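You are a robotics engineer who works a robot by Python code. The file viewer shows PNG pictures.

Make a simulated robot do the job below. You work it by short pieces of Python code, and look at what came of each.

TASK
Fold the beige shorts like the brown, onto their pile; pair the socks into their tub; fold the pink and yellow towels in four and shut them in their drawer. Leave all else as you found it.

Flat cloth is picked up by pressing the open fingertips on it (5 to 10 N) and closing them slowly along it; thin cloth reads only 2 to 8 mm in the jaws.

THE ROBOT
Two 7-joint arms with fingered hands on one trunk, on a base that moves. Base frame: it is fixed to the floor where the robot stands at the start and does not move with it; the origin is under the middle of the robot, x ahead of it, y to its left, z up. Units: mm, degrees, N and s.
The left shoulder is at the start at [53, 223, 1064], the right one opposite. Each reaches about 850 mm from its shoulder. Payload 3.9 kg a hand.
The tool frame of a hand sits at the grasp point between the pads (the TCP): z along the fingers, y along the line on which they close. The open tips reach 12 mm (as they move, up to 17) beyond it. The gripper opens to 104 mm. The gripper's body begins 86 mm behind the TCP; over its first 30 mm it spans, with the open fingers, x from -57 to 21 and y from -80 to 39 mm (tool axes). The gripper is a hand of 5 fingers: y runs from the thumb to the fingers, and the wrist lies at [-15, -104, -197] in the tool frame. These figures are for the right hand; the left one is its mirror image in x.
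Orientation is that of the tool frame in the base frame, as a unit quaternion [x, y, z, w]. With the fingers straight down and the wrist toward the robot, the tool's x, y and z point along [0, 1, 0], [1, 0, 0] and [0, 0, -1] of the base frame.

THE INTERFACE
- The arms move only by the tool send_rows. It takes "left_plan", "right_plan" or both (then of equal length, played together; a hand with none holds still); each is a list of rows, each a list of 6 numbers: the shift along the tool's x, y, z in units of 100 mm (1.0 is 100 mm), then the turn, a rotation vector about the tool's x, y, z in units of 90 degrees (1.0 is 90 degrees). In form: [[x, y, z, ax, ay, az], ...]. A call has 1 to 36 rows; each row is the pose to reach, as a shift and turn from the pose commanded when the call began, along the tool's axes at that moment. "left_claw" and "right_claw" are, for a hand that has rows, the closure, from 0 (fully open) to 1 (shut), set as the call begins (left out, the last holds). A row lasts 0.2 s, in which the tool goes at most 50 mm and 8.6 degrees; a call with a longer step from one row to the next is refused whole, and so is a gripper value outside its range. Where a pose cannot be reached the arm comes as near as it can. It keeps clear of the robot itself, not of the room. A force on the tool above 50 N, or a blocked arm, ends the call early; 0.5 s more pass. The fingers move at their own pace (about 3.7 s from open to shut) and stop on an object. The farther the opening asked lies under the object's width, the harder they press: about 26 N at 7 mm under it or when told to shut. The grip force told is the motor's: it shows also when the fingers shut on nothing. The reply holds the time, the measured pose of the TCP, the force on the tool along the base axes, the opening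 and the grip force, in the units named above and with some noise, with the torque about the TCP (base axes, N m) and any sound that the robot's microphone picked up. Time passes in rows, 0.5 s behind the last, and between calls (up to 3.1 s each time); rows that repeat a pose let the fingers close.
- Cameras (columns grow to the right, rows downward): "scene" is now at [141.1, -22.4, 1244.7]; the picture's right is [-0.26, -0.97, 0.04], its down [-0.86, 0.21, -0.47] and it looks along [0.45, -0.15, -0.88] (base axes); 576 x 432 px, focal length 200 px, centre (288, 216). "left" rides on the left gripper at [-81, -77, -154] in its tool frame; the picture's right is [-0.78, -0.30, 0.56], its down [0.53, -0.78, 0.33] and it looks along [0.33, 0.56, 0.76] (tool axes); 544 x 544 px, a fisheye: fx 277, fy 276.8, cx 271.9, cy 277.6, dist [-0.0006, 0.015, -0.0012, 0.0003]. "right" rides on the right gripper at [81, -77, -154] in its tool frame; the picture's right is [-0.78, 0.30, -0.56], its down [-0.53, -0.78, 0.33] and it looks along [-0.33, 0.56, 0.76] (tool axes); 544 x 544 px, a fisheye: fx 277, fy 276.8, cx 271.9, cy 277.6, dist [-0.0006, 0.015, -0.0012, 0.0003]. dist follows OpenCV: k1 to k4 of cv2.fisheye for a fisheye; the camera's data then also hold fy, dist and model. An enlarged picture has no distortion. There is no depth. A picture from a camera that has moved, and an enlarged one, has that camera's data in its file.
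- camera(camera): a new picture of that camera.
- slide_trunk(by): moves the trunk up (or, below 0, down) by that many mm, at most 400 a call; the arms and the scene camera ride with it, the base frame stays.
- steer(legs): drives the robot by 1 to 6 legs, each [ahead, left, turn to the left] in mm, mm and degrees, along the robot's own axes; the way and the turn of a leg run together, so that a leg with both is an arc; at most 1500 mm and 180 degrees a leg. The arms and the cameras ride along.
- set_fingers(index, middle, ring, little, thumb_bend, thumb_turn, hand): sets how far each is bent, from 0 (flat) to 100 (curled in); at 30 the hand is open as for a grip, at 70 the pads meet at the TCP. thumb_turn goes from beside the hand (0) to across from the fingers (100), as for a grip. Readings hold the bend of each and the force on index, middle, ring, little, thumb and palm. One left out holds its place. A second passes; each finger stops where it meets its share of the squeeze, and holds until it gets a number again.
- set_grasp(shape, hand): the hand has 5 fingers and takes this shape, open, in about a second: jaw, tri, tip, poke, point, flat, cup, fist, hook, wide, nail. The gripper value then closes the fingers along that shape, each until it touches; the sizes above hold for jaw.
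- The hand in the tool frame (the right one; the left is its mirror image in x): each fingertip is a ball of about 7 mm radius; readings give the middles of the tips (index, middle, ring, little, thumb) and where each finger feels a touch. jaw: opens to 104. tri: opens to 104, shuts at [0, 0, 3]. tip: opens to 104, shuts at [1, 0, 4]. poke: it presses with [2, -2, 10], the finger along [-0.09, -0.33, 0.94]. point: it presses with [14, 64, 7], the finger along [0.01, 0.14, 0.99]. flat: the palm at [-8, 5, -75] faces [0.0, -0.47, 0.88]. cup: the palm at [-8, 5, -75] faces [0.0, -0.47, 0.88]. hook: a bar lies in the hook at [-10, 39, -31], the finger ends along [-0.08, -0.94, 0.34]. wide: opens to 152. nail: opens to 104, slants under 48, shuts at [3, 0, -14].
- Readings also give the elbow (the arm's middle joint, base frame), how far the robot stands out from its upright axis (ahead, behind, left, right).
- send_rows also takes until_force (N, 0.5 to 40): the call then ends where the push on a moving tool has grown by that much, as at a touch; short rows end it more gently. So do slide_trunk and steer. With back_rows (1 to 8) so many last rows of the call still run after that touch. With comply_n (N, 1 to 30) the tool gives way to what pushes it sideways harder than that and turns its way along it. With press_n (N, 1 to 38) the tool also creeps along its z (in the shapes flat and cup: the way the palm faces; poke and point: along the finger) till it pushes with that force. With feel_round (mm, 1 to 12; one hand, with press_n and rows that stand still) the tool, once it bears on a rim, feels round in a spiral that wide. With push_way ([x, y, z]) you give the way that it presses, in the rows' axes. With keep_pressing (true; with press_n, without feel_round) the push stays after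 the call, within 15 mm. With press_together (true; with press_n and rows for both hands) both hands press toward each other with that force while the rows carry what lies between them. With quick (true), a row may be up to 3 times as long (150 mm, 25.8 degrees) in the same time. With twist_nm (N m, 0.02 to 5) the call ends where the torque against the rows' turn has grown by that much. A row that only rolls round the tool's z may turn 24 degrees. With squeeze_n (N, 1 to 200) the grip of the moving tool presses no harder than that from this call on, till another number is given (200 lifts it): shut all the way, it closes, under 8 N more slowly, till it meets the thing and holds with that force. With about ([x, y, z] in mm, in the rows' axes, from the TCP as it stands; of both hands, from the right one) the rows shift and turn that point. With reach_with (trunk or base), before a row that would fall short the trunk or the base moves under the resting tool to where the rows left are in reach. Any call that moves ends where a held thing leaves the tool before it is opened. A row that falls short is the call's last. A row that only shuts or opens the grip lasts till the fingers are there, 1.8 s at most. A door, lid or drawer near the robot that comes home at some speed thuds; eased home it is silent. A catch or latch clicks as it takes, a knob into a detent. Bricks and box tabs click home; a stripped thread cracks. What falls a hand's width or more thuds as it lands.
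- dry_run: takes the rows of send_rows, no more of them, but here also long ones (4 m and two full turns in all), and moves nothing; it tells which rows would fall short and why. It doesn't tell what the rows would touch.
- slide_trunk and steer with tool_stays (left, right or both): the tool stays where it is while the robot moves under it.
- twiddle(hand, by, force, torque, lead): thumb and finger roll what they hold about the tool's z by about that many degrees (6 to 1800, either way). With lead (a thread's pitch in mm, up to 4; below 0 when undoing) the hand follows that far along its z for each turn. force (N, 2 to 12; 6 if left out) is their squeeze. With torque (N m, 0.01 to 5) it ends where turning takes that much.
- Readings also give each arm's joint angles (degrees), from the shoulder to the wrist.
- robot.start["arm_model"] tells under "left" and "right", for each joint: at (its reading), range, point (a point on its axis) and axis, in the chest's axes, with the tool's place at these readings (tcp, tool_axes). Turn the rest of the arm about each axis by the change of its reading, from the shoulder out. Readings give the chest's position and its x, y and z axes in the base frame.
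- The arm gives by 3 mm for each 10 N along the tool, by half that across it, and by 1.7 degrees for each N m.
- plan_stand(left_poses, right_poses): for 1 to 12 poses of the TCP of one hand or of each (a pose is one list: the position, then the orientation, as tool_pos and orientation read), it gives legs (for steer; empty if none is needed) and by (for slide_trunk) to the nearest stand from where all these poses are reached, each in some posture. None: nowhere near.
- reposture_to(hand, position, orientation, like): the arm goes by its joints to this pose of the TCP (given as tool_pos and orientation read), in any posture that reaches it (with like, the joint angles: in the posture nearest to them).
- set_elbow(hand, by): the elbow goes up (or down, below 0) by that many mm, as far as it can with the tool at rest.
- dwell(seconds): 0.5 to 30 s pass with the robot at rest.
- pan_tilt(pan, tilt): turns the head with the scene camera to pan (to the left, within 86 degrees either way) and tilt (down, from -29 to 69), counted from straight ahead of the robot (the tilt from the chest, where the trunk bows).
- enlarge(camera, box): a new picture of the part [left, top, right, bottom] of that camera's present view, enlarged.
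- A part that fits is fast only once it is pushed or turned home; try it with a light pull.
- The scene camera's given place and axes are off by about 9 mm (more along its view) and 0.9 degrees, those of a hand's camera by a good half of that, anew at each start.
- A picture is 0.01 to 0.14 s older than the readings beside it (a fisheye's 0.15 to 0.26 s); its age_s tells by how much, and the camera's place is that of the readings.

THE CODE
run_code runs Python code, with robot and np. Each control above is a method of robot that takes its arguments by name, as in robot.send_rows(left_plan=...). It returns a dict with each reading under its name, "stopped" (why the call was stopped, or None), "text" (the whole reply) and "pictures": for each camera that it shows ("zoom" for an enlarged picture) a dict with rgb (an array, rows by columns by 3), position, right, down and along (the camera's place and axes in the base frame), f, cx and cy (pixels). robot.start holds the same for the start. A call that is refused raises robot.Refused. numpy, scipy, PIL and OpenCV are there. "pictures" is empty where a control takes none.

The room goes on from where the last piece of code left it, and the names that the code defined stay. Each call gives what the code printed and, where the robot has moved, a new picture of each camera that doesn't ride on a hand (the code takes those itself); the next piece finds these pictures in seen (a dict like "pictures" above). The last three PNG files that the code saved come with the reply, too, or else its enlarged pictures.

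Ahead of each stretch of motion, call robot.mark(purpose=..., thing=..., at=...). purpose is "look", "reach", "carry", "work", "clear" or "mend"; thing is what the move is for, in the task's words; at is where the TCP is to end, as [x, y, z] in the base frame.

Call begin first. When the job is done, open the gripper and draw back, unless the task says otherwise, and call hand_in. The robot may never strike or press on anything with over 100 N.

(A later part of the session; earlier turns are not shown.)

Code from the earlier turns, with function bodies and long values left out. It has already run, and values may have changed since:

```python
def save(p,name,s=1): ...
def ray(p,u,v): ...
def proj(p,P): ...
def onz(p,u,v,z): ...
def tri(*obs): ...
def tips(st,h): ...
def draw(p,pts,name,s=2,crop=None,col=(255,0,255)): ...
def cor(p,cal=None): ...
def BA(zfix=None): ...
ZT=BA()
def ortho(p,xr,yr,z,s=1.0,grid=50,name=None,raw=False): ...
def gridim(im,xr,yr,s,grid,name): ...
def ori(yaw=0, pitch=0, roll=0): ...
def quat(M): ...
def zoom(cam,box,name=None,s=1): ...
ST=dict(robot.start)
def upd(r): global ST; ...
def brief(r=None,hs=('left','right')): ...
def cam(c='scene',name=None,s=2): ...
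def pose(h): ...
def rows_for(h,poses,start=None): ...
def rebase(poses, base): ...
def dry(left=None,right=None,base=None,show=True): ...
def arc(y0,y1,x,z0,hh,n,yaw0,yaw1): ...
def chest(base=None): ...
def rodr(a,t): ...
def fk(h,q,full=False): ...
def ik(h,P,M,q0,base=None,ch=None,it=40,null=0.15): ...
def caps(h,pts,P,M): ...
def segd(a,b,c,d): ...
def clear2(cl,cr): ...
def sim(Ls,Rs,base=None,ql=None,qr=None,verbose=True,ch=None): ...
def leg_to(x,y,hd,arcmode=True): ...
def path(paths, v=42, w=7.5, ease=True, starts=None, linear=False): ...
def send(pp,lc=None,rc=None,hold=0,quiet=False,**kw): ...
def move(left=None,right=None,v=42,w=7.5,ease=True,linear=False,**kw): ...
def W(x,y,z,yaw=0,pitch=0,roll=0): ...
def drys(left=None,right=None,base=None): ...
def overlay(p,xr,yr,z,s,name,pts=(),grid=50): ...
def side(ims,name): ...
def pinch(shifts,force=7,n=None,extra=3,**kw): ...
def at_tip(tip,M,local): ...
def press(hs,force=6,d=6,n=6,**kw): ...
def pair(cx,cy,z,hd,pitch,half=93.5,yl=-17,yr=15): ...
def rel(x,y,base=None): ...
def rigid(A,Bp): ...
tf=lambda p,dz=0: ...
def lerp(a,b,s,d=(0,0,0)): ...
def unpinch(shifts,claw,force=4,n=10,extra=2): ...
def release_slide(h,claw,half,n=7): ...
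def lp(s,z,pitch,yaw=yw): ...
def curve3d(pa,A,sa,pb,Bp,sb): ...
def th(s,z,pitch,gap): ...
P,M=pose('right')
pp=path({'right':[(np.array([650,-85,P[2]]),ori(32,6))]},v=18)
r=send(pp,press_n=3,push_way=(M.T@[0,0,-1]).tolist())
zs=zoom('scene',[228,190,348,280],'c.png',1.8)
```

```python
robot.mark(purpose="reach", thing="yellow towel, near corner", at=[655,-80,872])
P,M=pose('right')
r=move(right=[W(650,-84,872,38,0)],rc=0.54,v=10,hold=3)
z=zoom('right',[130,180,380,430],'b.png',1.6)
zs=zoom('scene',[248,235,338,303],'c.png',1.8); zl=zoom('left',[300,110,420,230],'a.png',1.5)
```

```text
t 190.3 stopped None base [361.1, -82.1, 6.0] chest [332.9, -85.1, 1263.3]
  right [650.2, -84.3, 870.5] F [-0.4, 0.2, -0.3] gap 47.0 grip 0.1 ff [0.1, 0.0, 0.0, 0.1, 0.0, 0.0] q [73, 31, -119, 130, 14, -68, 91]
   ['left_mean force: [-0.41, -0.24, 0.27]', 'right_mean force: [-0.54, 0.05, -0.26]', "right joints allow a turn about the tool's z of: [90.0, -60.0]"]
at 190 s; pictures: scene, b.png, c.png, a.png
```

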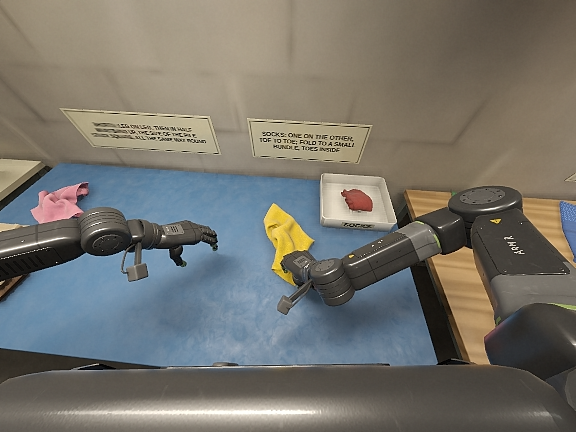

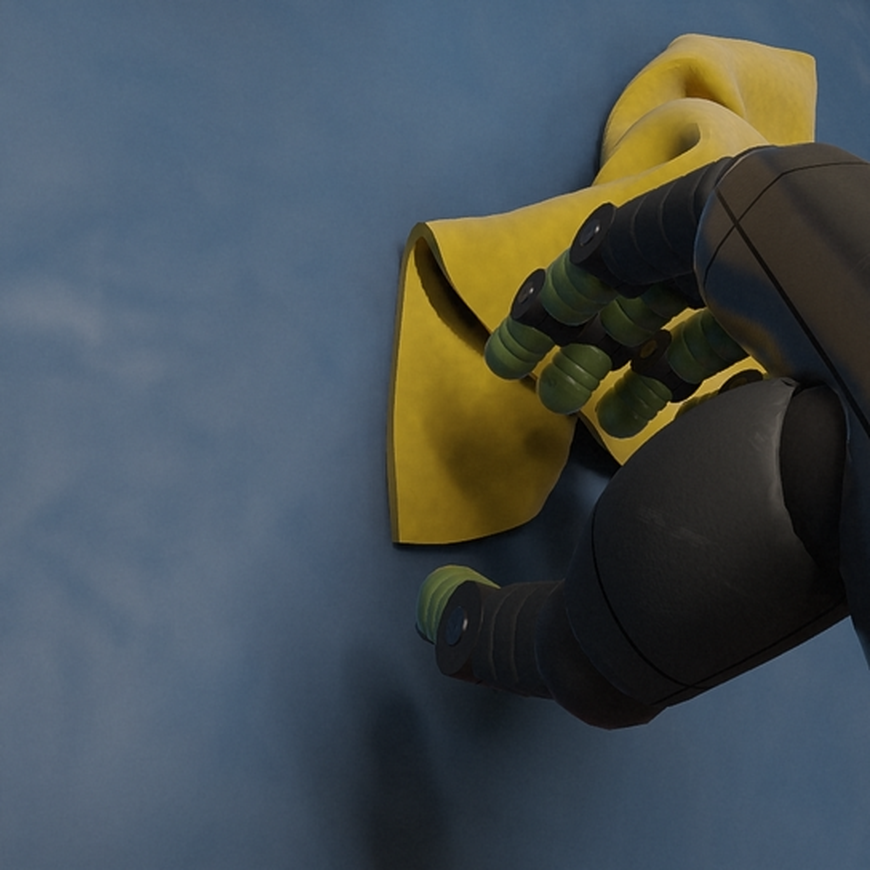

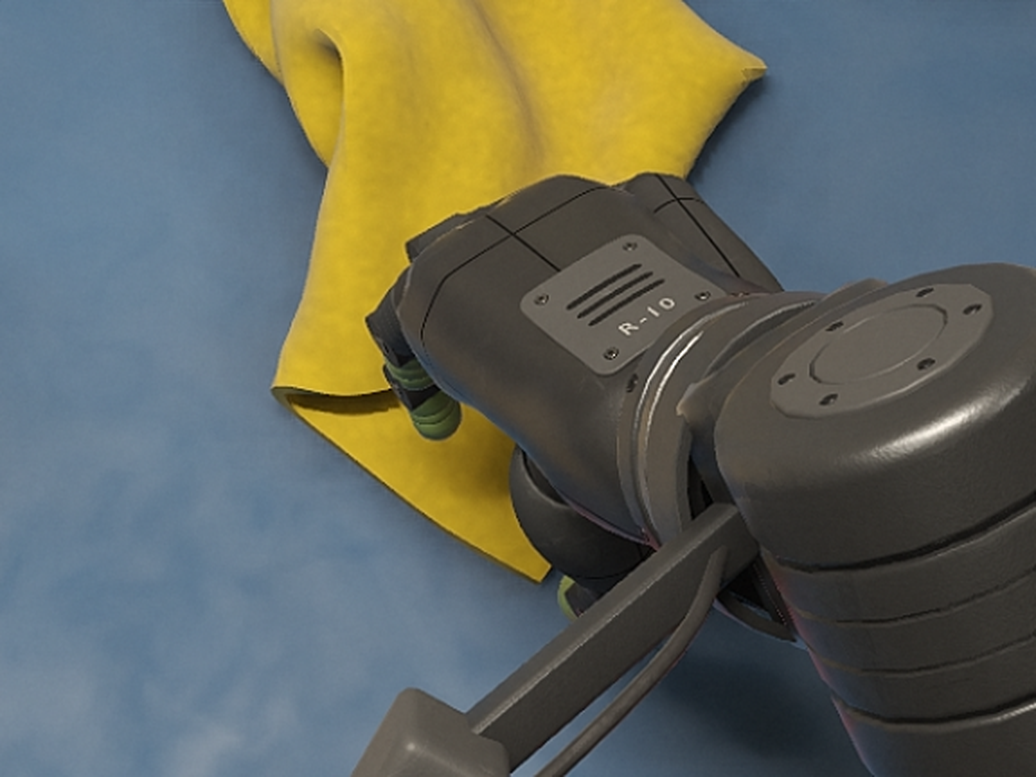

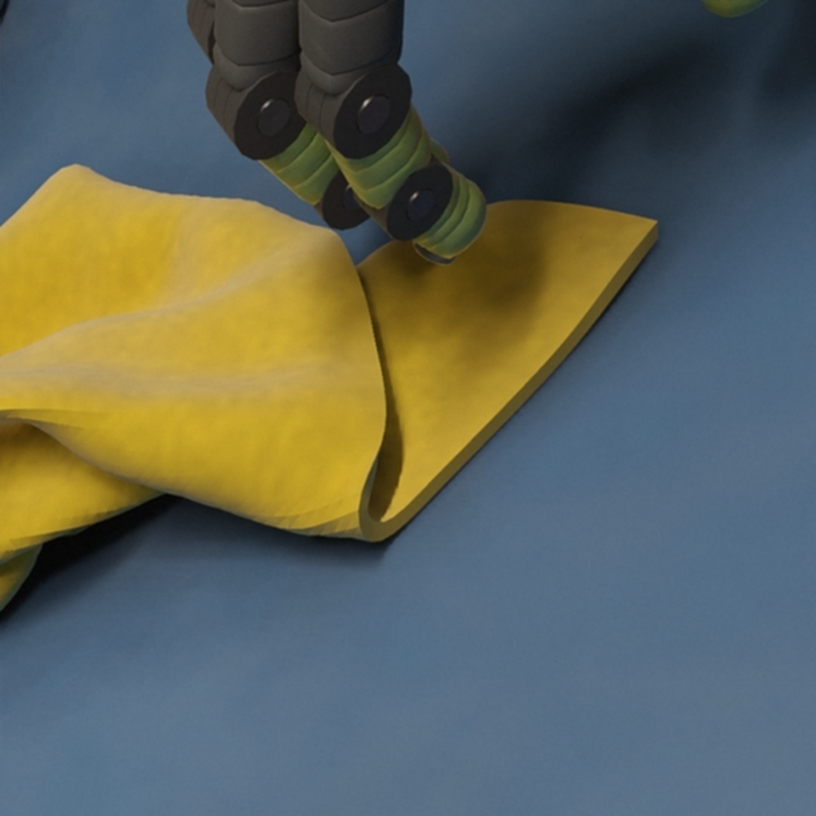

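```python
print('tip',tri((cor(z),400/1.6,543/1.6),(cor(zs),541/1.8,579/1.8),(cor(zl),657/1.5,222/1.5)))
print('apex',tri((cor(z),420/1.6,224/1.6),(cor(zs),274/1.8,388/1.8),(cor(zl),362/1.5,520/1.5)))
side([overlay(z,(600,760),(-150,10),826,3.5,None,tips(ST,'right')),overlay(zl,(600,760),(-150,10),826,3.5,None,tips(ST,'right'))],'a.png')
```

```text
tip (array([641.6, -90. , 823.4]), [1.4, 1.2, 0.4])
apex (array([685.3,  -9.5, 834.9]), [0.9, 1.0, 0.3])
at 190 s; pictures: a.png
```

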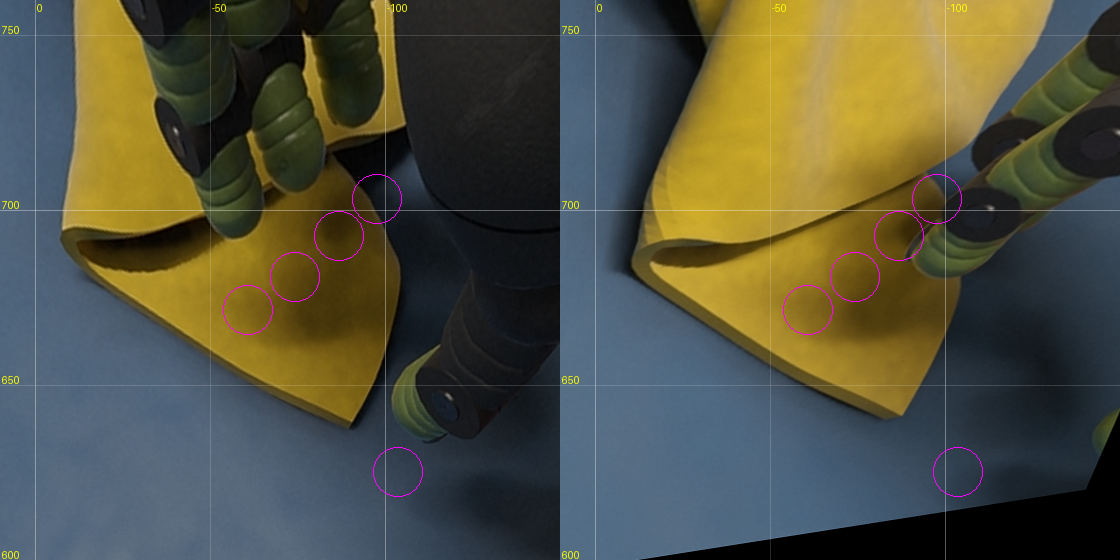

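```python
yw=22; dg=np.array([np.cos(np.radians(yw)),np.sin(np.radians(yw)),0]); A=np.array([640,-89,0.])
g=at_tip(A+dg*7+[0,0,843],ori(yw),[0,-24,3])
robot.mark(purpose="work", thing="yellow towel: pinch the near corner", at=g[0].round().tolist())
r=move(right=[(g[0]+[-6,-2,8],g[1]),g],rc=0.67,v=8)
r=press(['right'],7,6,5,rc=0.67)
print(tips(ST,'right').round(1))
r=pinch({'right':[0,0,0]},force=7)
print(r['right_fingertips'])
z=zoom('right',[170,230,350,410],'a.png',1.4)
P,M=pose('right')
r=move(right=[(P+[10,5,70],M)],v=20)
z=zoom('right',[130,180,380,430],'b.png',1.4); zl=cam('left','c.png',1.5)
```

```text
t 191.8 stopped None base [361.1, -82.1, 6.0] chest [332.9, -84.9, 1263.7]
  right [669.1, -77.1, 845.7] F [-0.6, 0.0, -0.3] gap 36.0 grip 0.1 ff [0.0, 0.1, 0.0, 0.0, 0.0, 0.0] q [66, 26, -116, 124, 13, -79, 101]
   ["right joints allow a turn about the tool's z of: [80.0, -80.0]"]
t 193.4 stopped None base [361.1, -82.1, 6.0] chest [332.4, -84.9, 1263.8]
  right [669.4, -76.8, 834.9] F [-0.4, 0.2, 6.8] gap 33.8 grip 0.1 ff [0.1, 0.1, 0.1, 0.0, 0.0, 0.0] q [65, 26, -116, 122, 11, -79, 101]
   ['left_mean force: [-0.53, -0.11, 0.29]', 'right_mean force: [0.16, -0.2, 5.24]', "right joints allow a turn about the tool's z of: [80.0, -80.0]"]
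   off right [ 0.3  0.3 -4.8]
[[ 690.2  -63.6  830.2]
 [ 695.9  -78.3  831.5]
 [ 702.3  -94.   835.5]
 [ 710.3 -106.3  847.4]
 [ 646.   -86.2  832.5]]
t 196.9 stopped None base [361.1, -82.1, 6.0] chest [332.2, -85.1, 1263.8]
  right [669.0, -76.9, 834.5] F [-0.7, -1.3, 7.6] gap 0.0 grip 25.8 ff [0.0, 0.0, 0.1, 0.1, 0.1, 0.1] q [65, 26, -116, 122, 12, -78, 101]
   ['left_mean force: [-0.53, -0.11, 0.23]', 'right_mean force: [-0.43, -0.59, 7.15]', "right joints allow a turn about the tool's z of: [80.0, -80.0]"]
[[5.8, 1.9, 3.6], [-10.0, 5.7, 4.3], [-28.1, 0.0, 0.2], [-43.1, 1.1, -12.7], [0.8, -2.8, 0.9]]
t 198.4 stopped None base [361.1, -82.0, 6.0] chest [333.0, -84.9, 1264.0]
  right [678.9, -72.7, 902.0] F [-0.4, 0.2, -0.4] gap 0.0 grip 11.7 ff [0.0, 0.1, 0.0, 0.1, 0.0, 0.0] q [72, 27, -110, 129, 22, -83, 98]
   ["right joints allow a turn about the tool's z of: [80.0, -70.0]"]
at 198 s; pictures: scene, a.png, b.png, c.png
```

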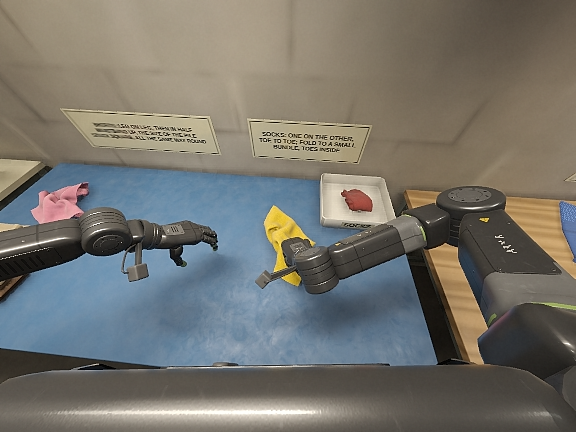

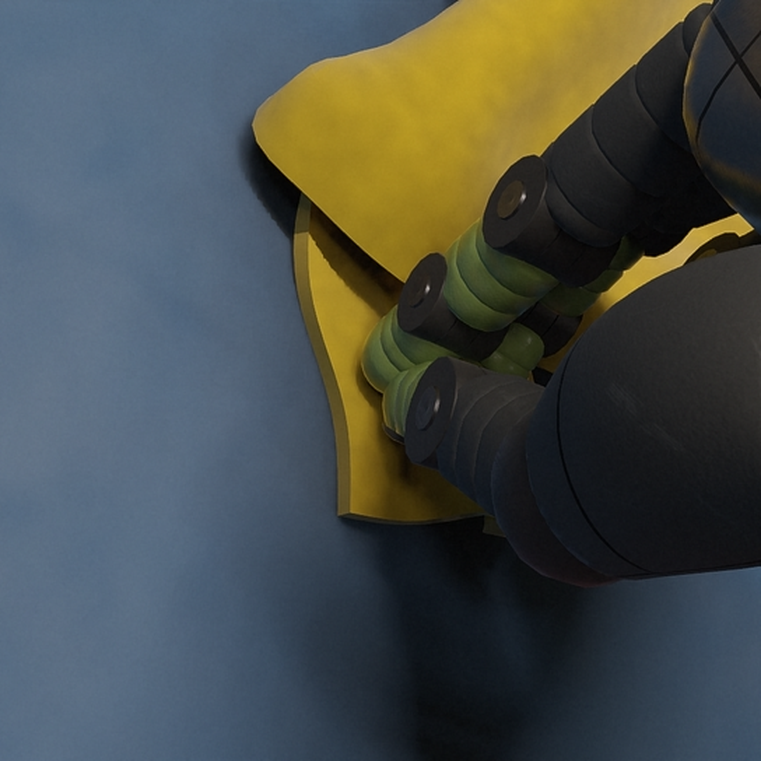

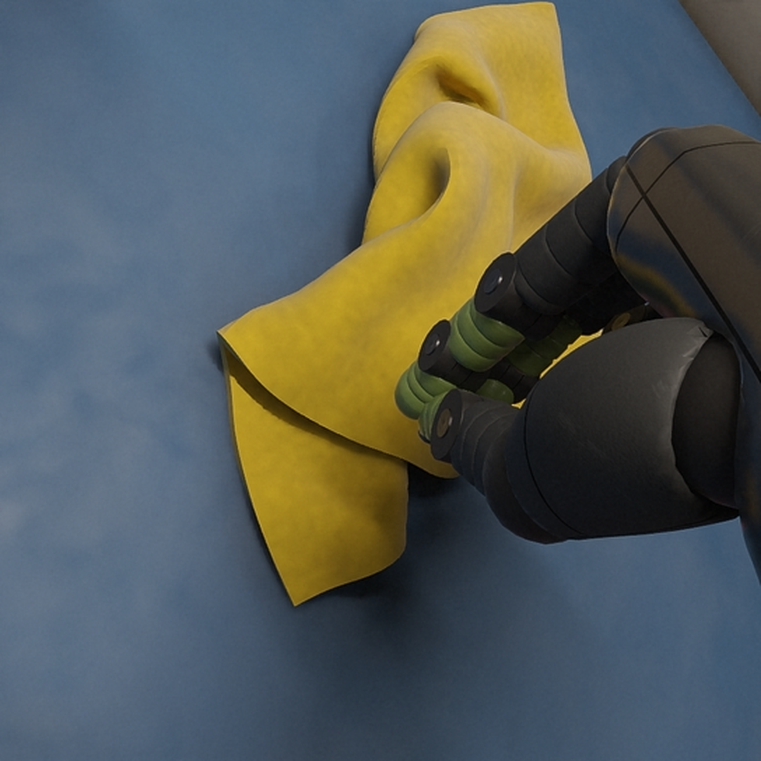

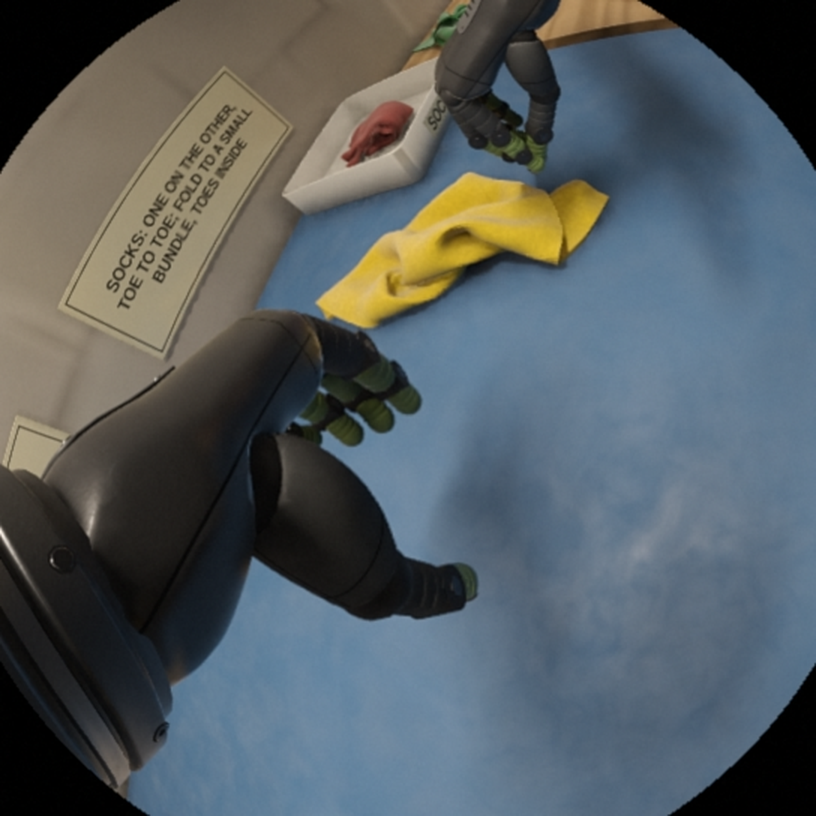

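```python
zs=zoom('scene',[238,190,338,265],'c.png',1.8); ortho(zs,(740,1020),(-170,130),ZT+5,3,50,'a.png')
zl=zoom('left',[195,130,305,240],'b.png',1.6)
```

```text
at 198 s; pictures: c.png, a.png, b.png
```

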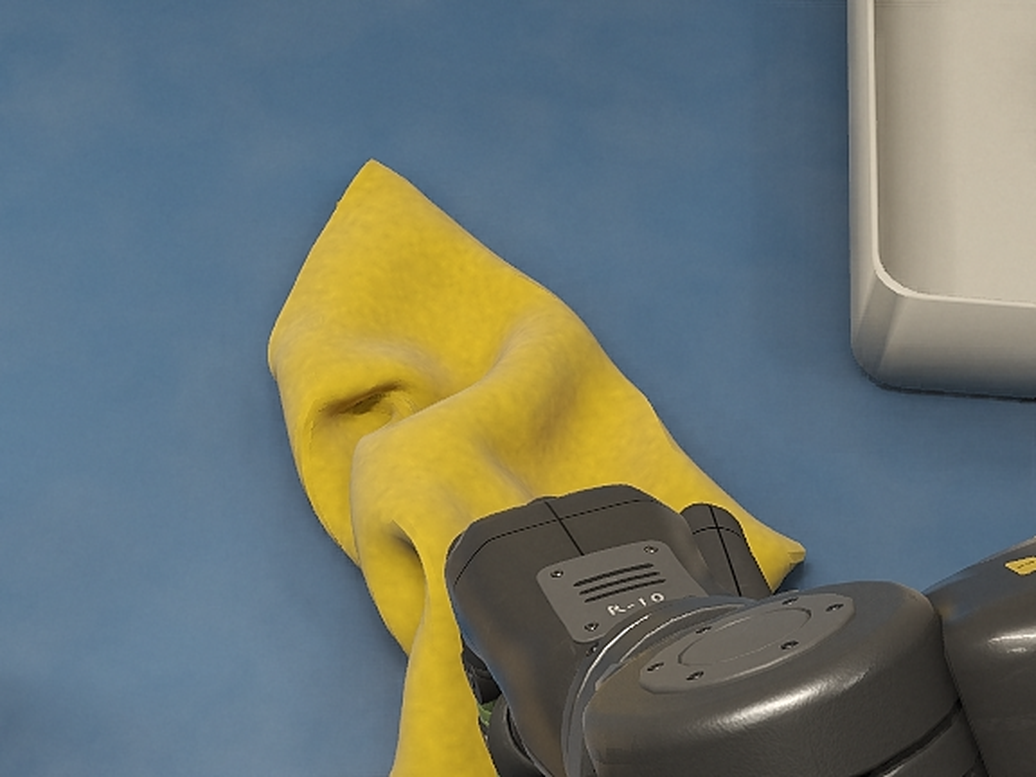

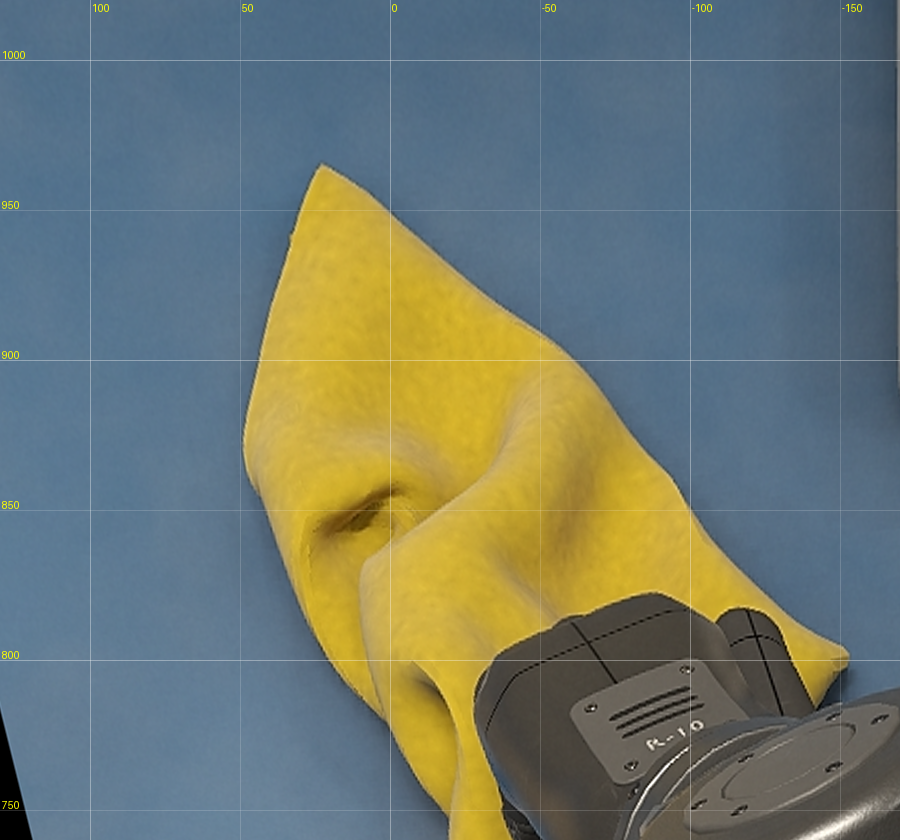

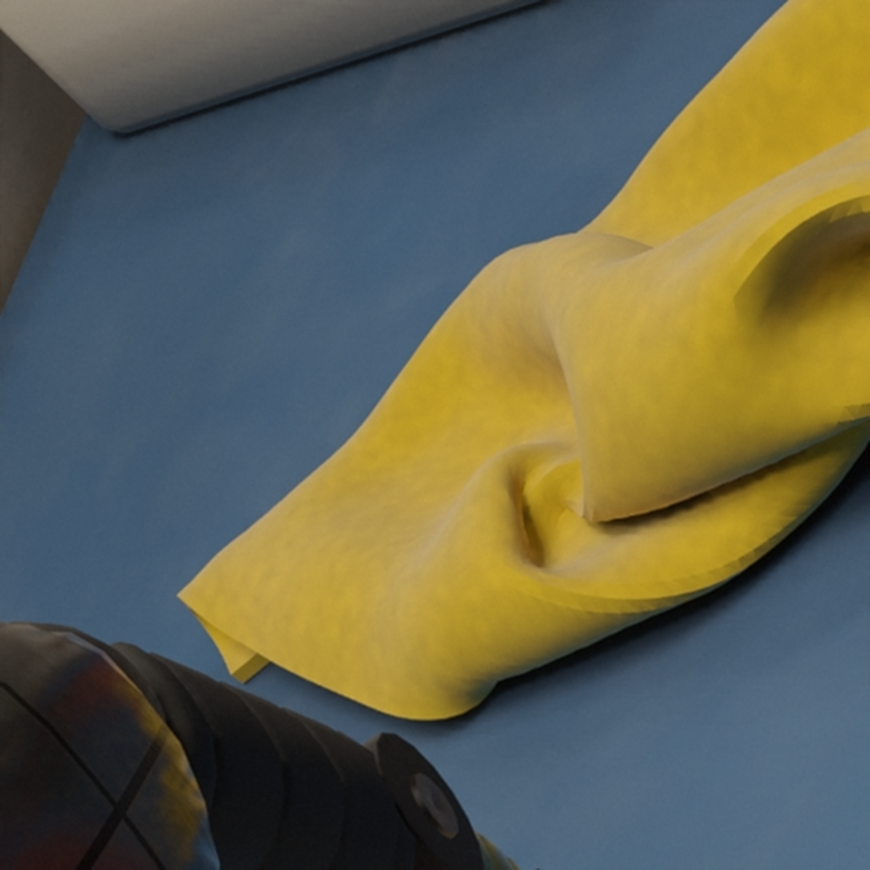

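```python
zl=zoom('left',[290,95,420,225],'a.png',1.6); z=zoom('right',[150,200,350,400],'b.png',1.6); zs=zoom('scene',[250,235,330,295],'c.png',1.6)
```

```text
at 198 s; pictures: a.png, b.png, c.png
```

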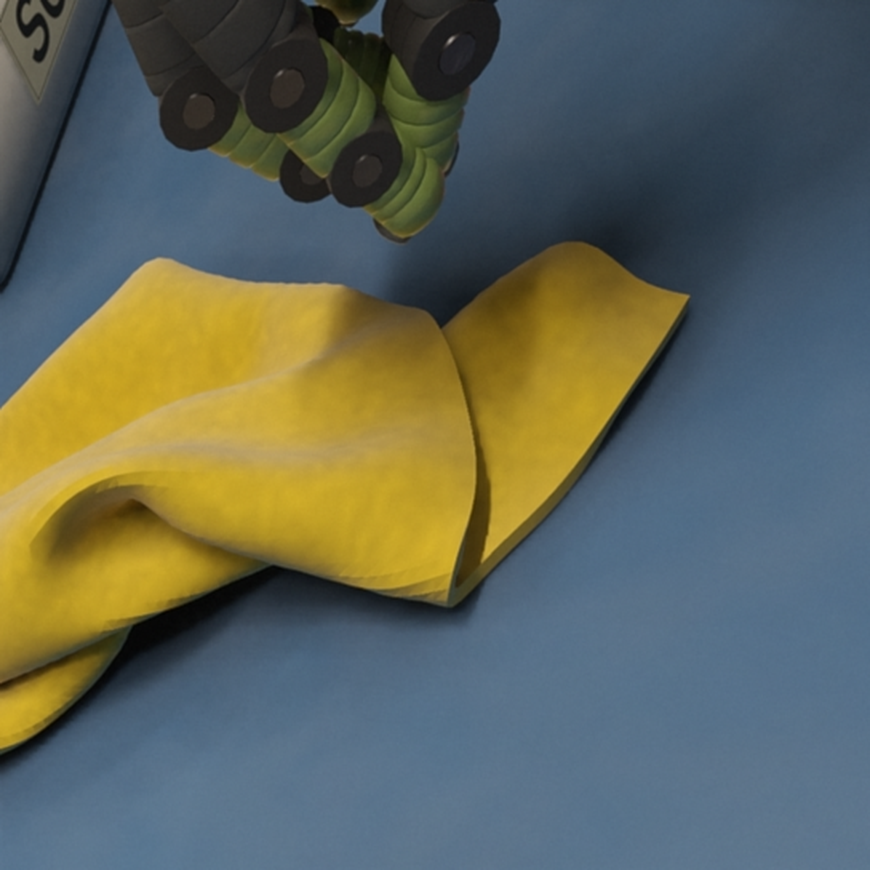

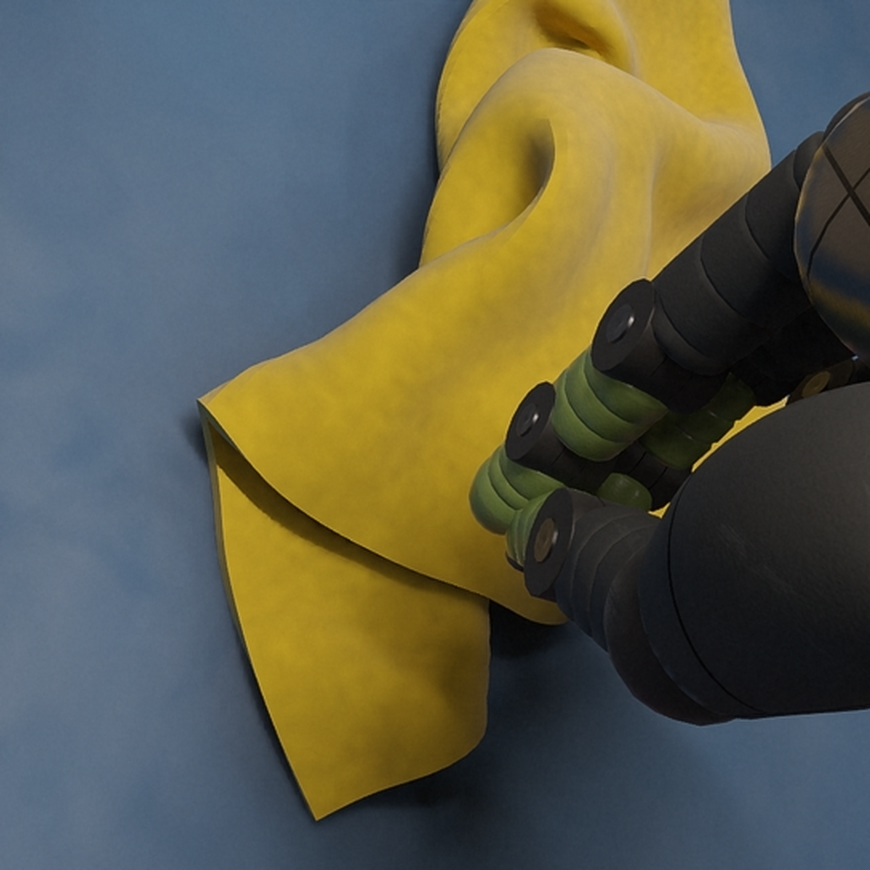

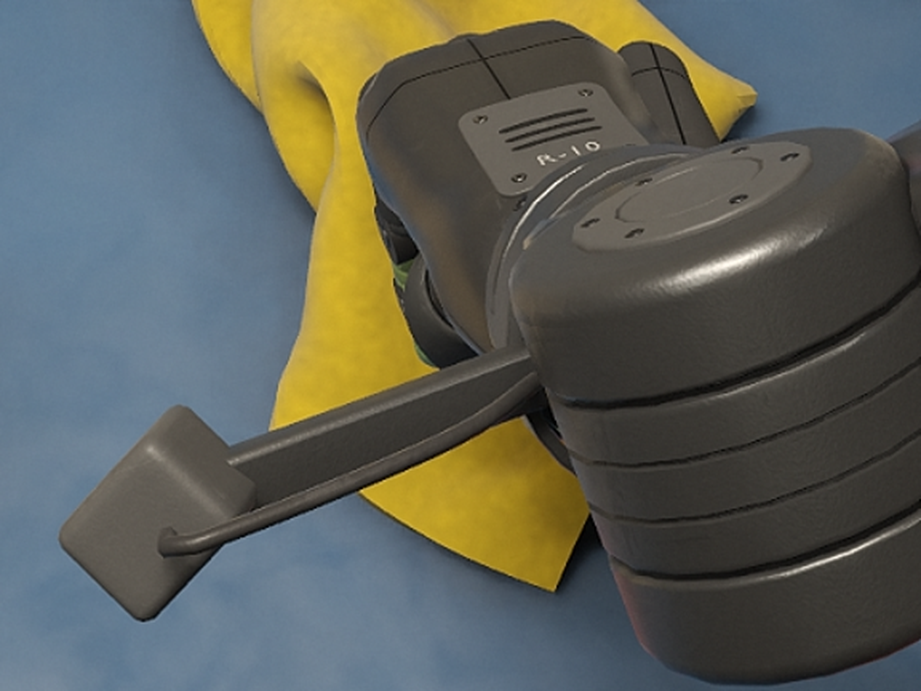

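```python
print('tip',tri((cor(z),316/1.6,820/1.6),(cor(zs),555/1.6,590/1.6),(cor(zl),689/1.6,296/1.6)))
print('apex',tri((cor(z),200/1.6,401/1.6),(cor(zl),449/1.6,600/1.6)))
_=curve3d(z,[(270,485),(330,530),(400,565),(480,597)],1.6,zl,[(449,600),(465,540),(476,480),(470,410),(455,360),(440,325),(420,308)],1.6)
side([overlay(z,(590,770),(-150,20),826,3.3,None),overlay(zl,(590,770),(-150,20),826,3.3,None)],'a.png')
```

```text
tip (array([640.6, -99.4, 824.9]), [1.4, 0.5, 1.0])
apex (array([676.9, -16.9, 829.3]), [0.3, 0.3])
(270, 485) (array([691.5, -43. , 796.5]), [0.3, 0.3])
(330, 530) (array([680.6, -57.2, 829.1]), [0.0, 0.0])
(400, 565) (array([684.9, -72.9, 835.8]), [0.0, 0.0])
(480, 597) (array([693.8, -91. , 838.4]), [0.0, 0.0])
at 198 s; pictures: a.png
```

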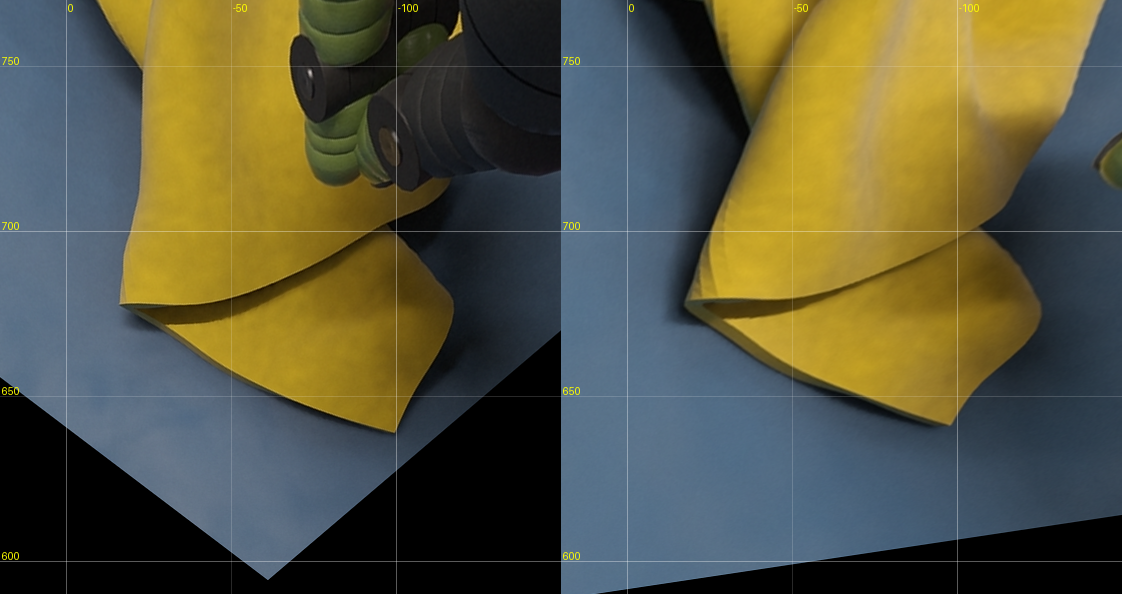

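```python
wp=[W(695,-48,895,62,-2),W(700,-40,862,84,-5)]
drys(None,wp); print(sim([pose('left')]*2,wp,verbose=False))
robot.mark(purpose="reach", thing="yellow towel, fold of the near edge", at=[700,-40,838])
r=move(right=wp,rc=0.38,v=25,hold=2)
r=press(['right'],7,18,6,rc=0.38)
print(tips(ST,'right').round(1))
robot.mark(purpose="work", thing="yellow towel: pinch and lift", at=[720,-40,930])
r=pinch({'right':[0,0,0]},force=7)
print(r['right_fingertips'])
P,M=pose('right')
r=move(right=[(P+[20,0,90],M)],v=25)
zl=cam('left','c.png',1.5); z=cam('right','b.png',1.5)
```

```text
every row is in reach
(np.float64(0.0), np.float64(15.4), np.float64(163.0))
t 201.0 stopped None base [361.1, -82.1, 6.0] chest [333.3, -84.8, 1263.7]
  right [700.6, -40.5, 861.8] F [-0.4, 0.0, -0.2] gap 64.0 grip 0.1 ff [0.0, 0.0, 0.1, 0.0, 0.0, 0.0] q [93, 18, -133, 107, 55, -20, 34]
   ['left_mean force: [-0.47, -0.12, 0.42]', 'right_mean force: [-0.68, 0.12, -0.32]', "right joints allow a turn about the tool's z of: [150.0, 0.0]"]
t 202.5 stopped None base [361.1, -82.0, 6.0] chest [332.9, -84.5, 1263.7]
  right [700.4, -40.1, 835.0] F [0.2, 0.8, 6.3] gap 65.8 grip 0.1 ff [0.3, 0.6, 0.1, 0.0, 0.0, 0.0] q [89, 18, -132, 104, 52, -20, 34]
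   ['left_mean force: [-0.51, -0.1, 0.39]', 'right_mean force: [0.0, 0.61, 4.1]', 'right_touch: [-, [-6.3, 39.3, 12.6], -, -, -]', "right joints allow a turn about the tool's z of: [160.0, -10.0]"]
   off right [-0.2  0.4 -8.8]
[[698.9  -1.4 827.2]
 [715.4  -2.9 827.4]
 [731.9  -3.4 831.5]
 [747.5  -2.1 843.7]
 [696.2 -80.5 835.4]]
t 208.1 stopped None base [361.1, -82.1, 6.0] chest [332.8, -85.0, 1263.7]
  right [700.4, -40.5, 836.0] F [-0.4, -1.7, 7.3] gap 0.2 grip 25.5 ff [0.1, 0.0, 0.1, 0.0, 0.1, 0.1] q [89, 18, -132, 104, 52, -20, 34]
   ['left_mean force: [-0.48, -0.02, 0.25]', 'right_mean force: [-0.54, -1.84, 7.86]', "right joints allow a turn about the tool's z of: [160.0, -10.0]"]
[[5.3, -2.2, 1.7], [-10.4, -1.1, 2.7], [-27.9, -0.2, 1.2], [-41.9, 1.4, -12.1], [0.2, -21.9, 2.1]]
t 209.6 stopped None base [361.1, -82.0, 6.0] chest [333.5, -84.8, 1264.3]
  right [720.6, -41.5, 923.5] F [-0.5, 0.0, -0.6] gap 0.0 grip 26.3 ff [0.1, 0.1, 0.1, 0.0, 0.1, 0.0] q [98, 23, -126, 110, 76, -26, 15]
   ["right joints allow a turn about the tool's z of: [0.0, 0.0]"]
at 210 s; pictures: scene, c.png, b.png
```

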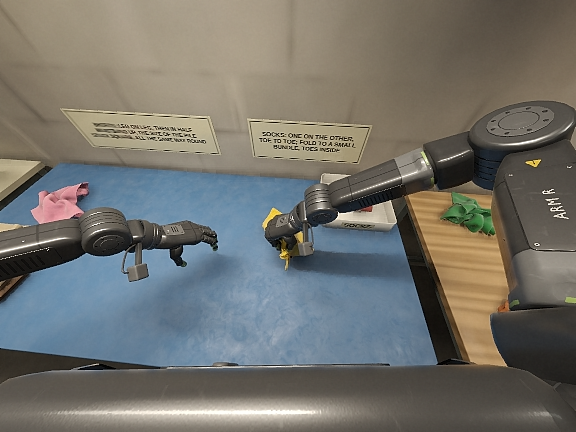

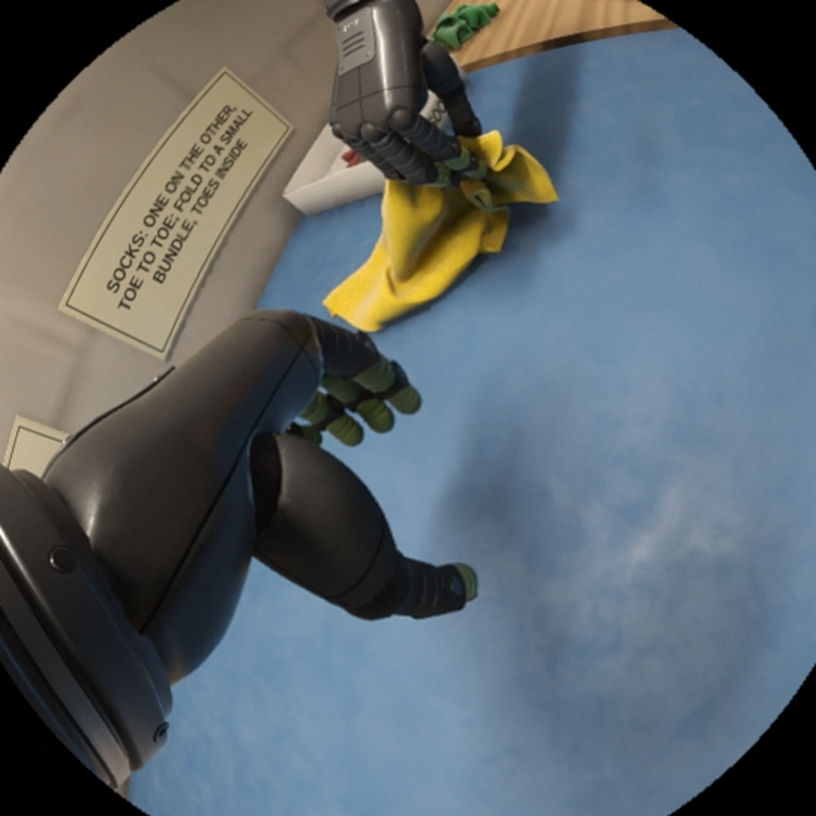

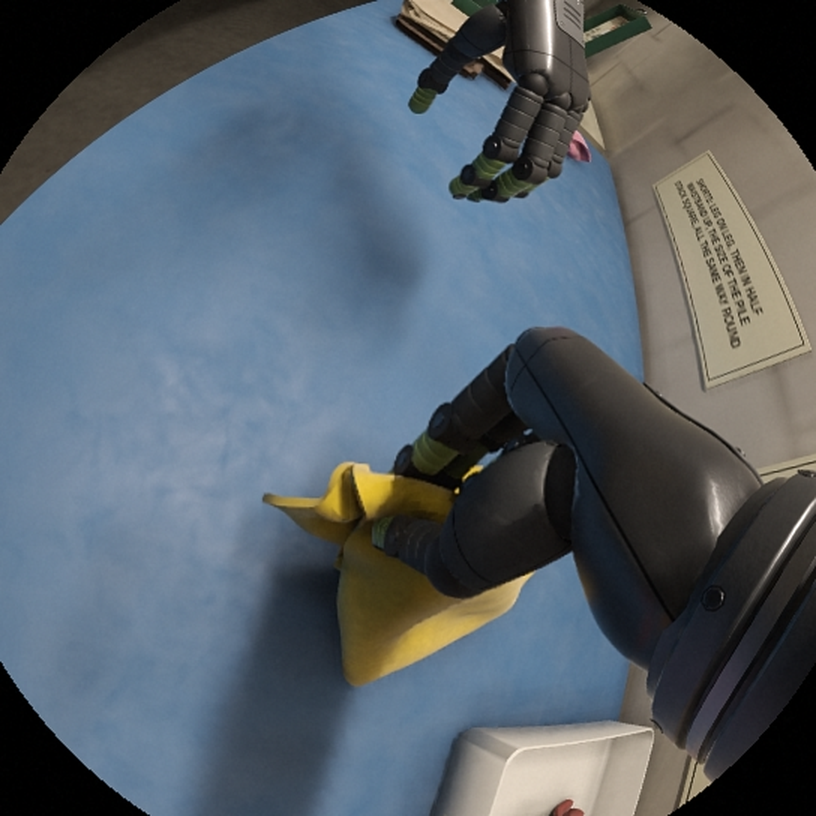

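```python
Rw=[W(790,-45,1080,78,12),W(820,-40,1235,70,30)]
Lw=[W(720,215,990,-35,0,-45),W(790,185,1010,0,0,-90)]
drys(Lw,Rw); print(sim(Lw,Rw))
robot.mark(purpose="carry", thing="yellow towel: lift to hang", at=[820,-40,1235])
r=move(left=Lw,right=Rw,lc=0.35,v=30)
r=upd(robot.dwell(seconds=0.6))
zs=zoom('scene',[205,105,365,265],'a.png',2); zl=cam('left','c.png',1.6); z=cam('right','b.png',1.5)
```

```text
every row is in reach
0 l e0 q[43, 66, -53, 90, 128, -66, -23] el[425, 445, 1164] r e0 q[76, 40, -75, 110, 86, -50, -6] el[671, -470, 1208]  clr 231
1 l e0 q[8, 29, 4, 84, 116, -65, 6] el[392, 309, 985] r e0 q[76, 40, -55, 111, 85, -51, 3] el[671, -472, 1212]  clr 294
(np.float64(0.0), np.float64(33.4), np.float64(231.0))
t 214.1 stopped None base [361.1, -82.0, 6.0] chest [333.7, -85.4, 1264.4]
  left [789.4, 183.5, 1010.7] F [-0.7, 0.8, -0.3] gap 66.6 grip 0.1 ff [0.1, 0.0, 0.0, 0.0, 0.1, 0.0] q [18, 56, -37, 85, 164, -46, -22]
  right [820.3, -40.0, 1234.6] F [-0.2, 0.2, -0.5] gap 0.0 grip 26.1 ff [0.1, 0.1, 0.1, 0.0, 0.0, 0.1] q [114, 46, -103, 111, 109, -21, -2]
   ["left joints allow a turn about the tool's z of: [80.0, -150.0]", "right joints allow a turn about the tool's z of: [0.0, -170.0]"]
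at 215 s; pictures: scene, a.png, c.png, b.png
```

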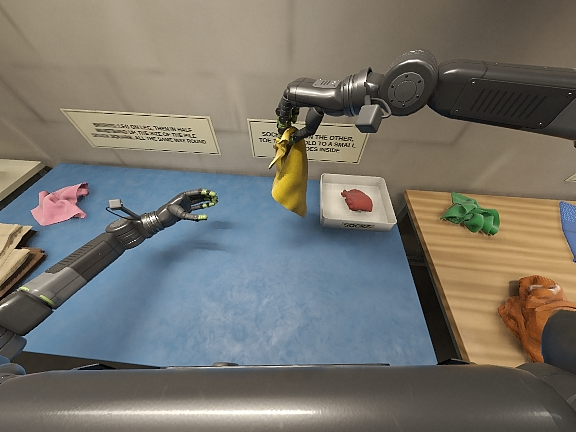

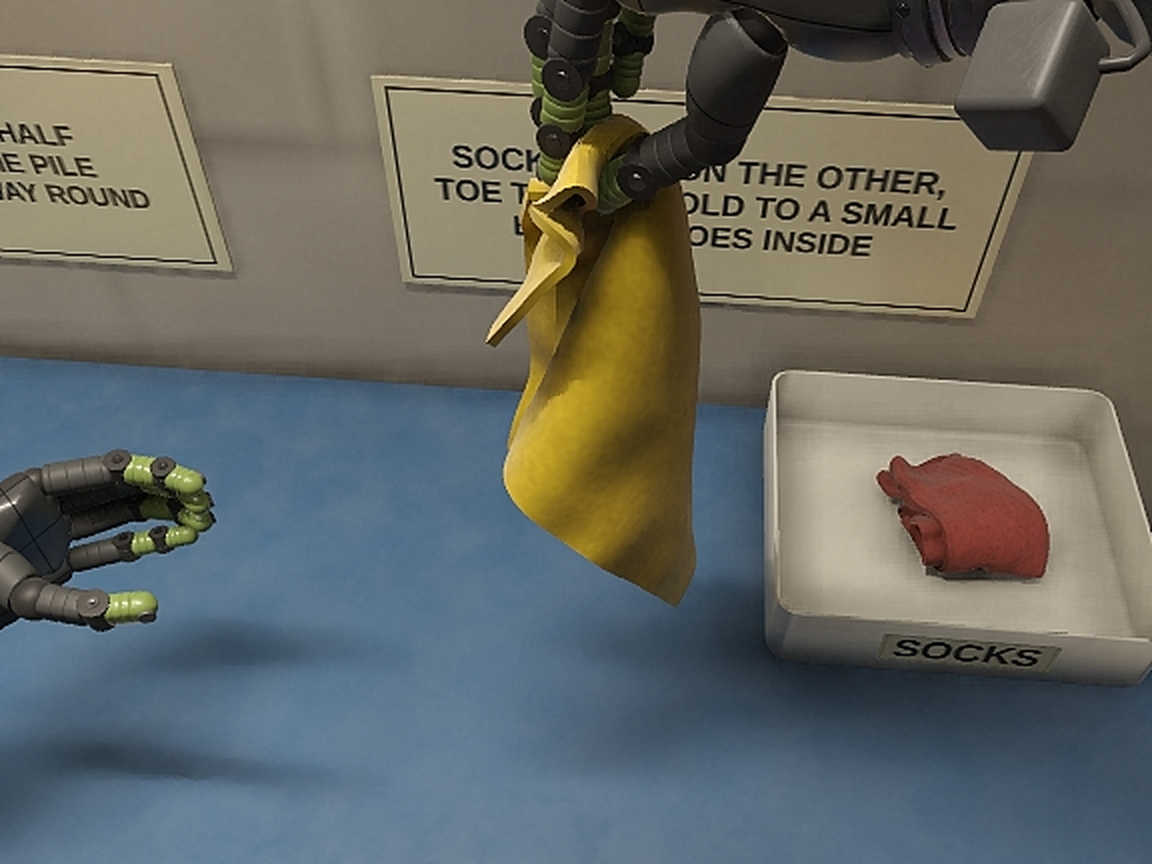

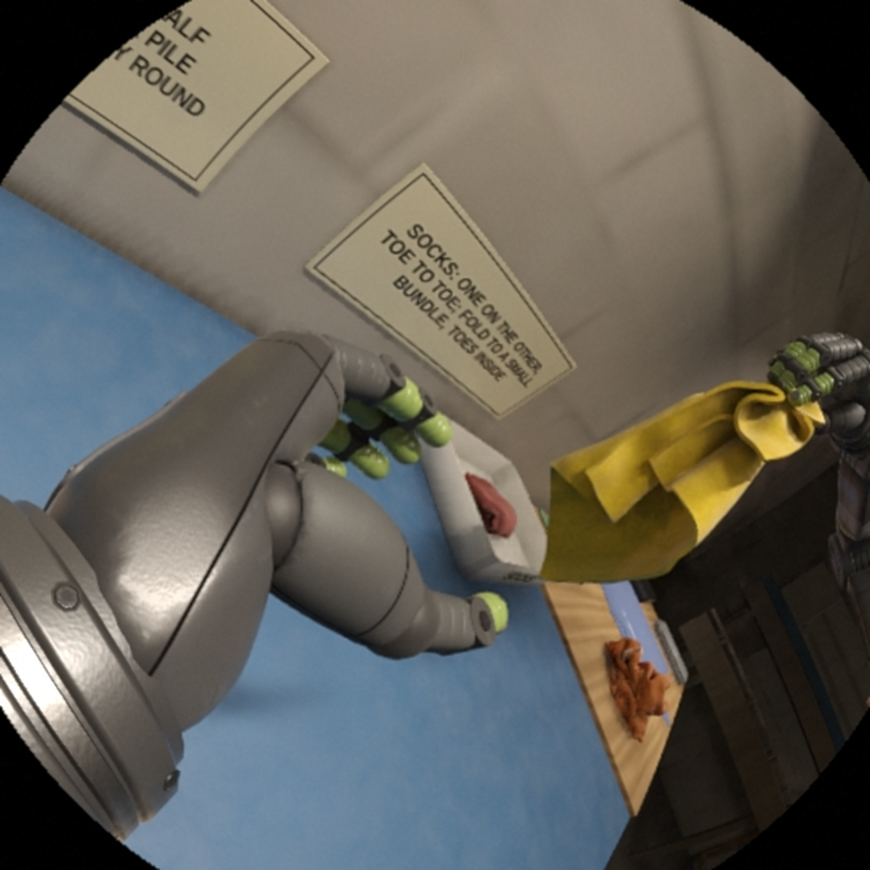

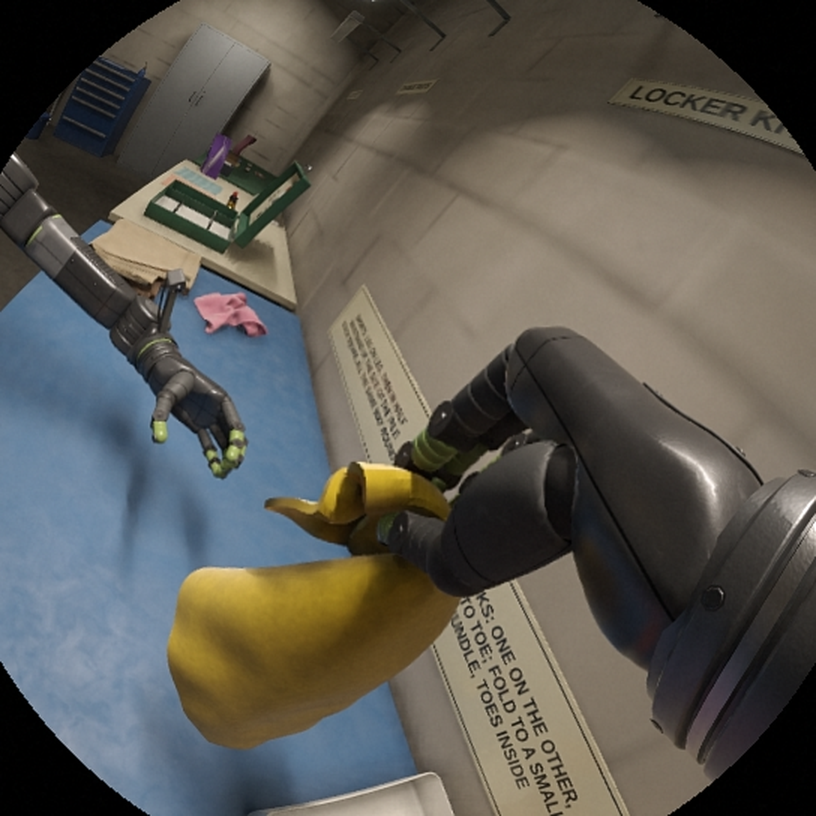

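```python
zl=zoom('left',[320,200,530,410],'a.png',2)
zs=zoom('scene',[240,118,348,226],'b.png',2)
```

```text
at 219 s; pictures: a.png, b.png
```

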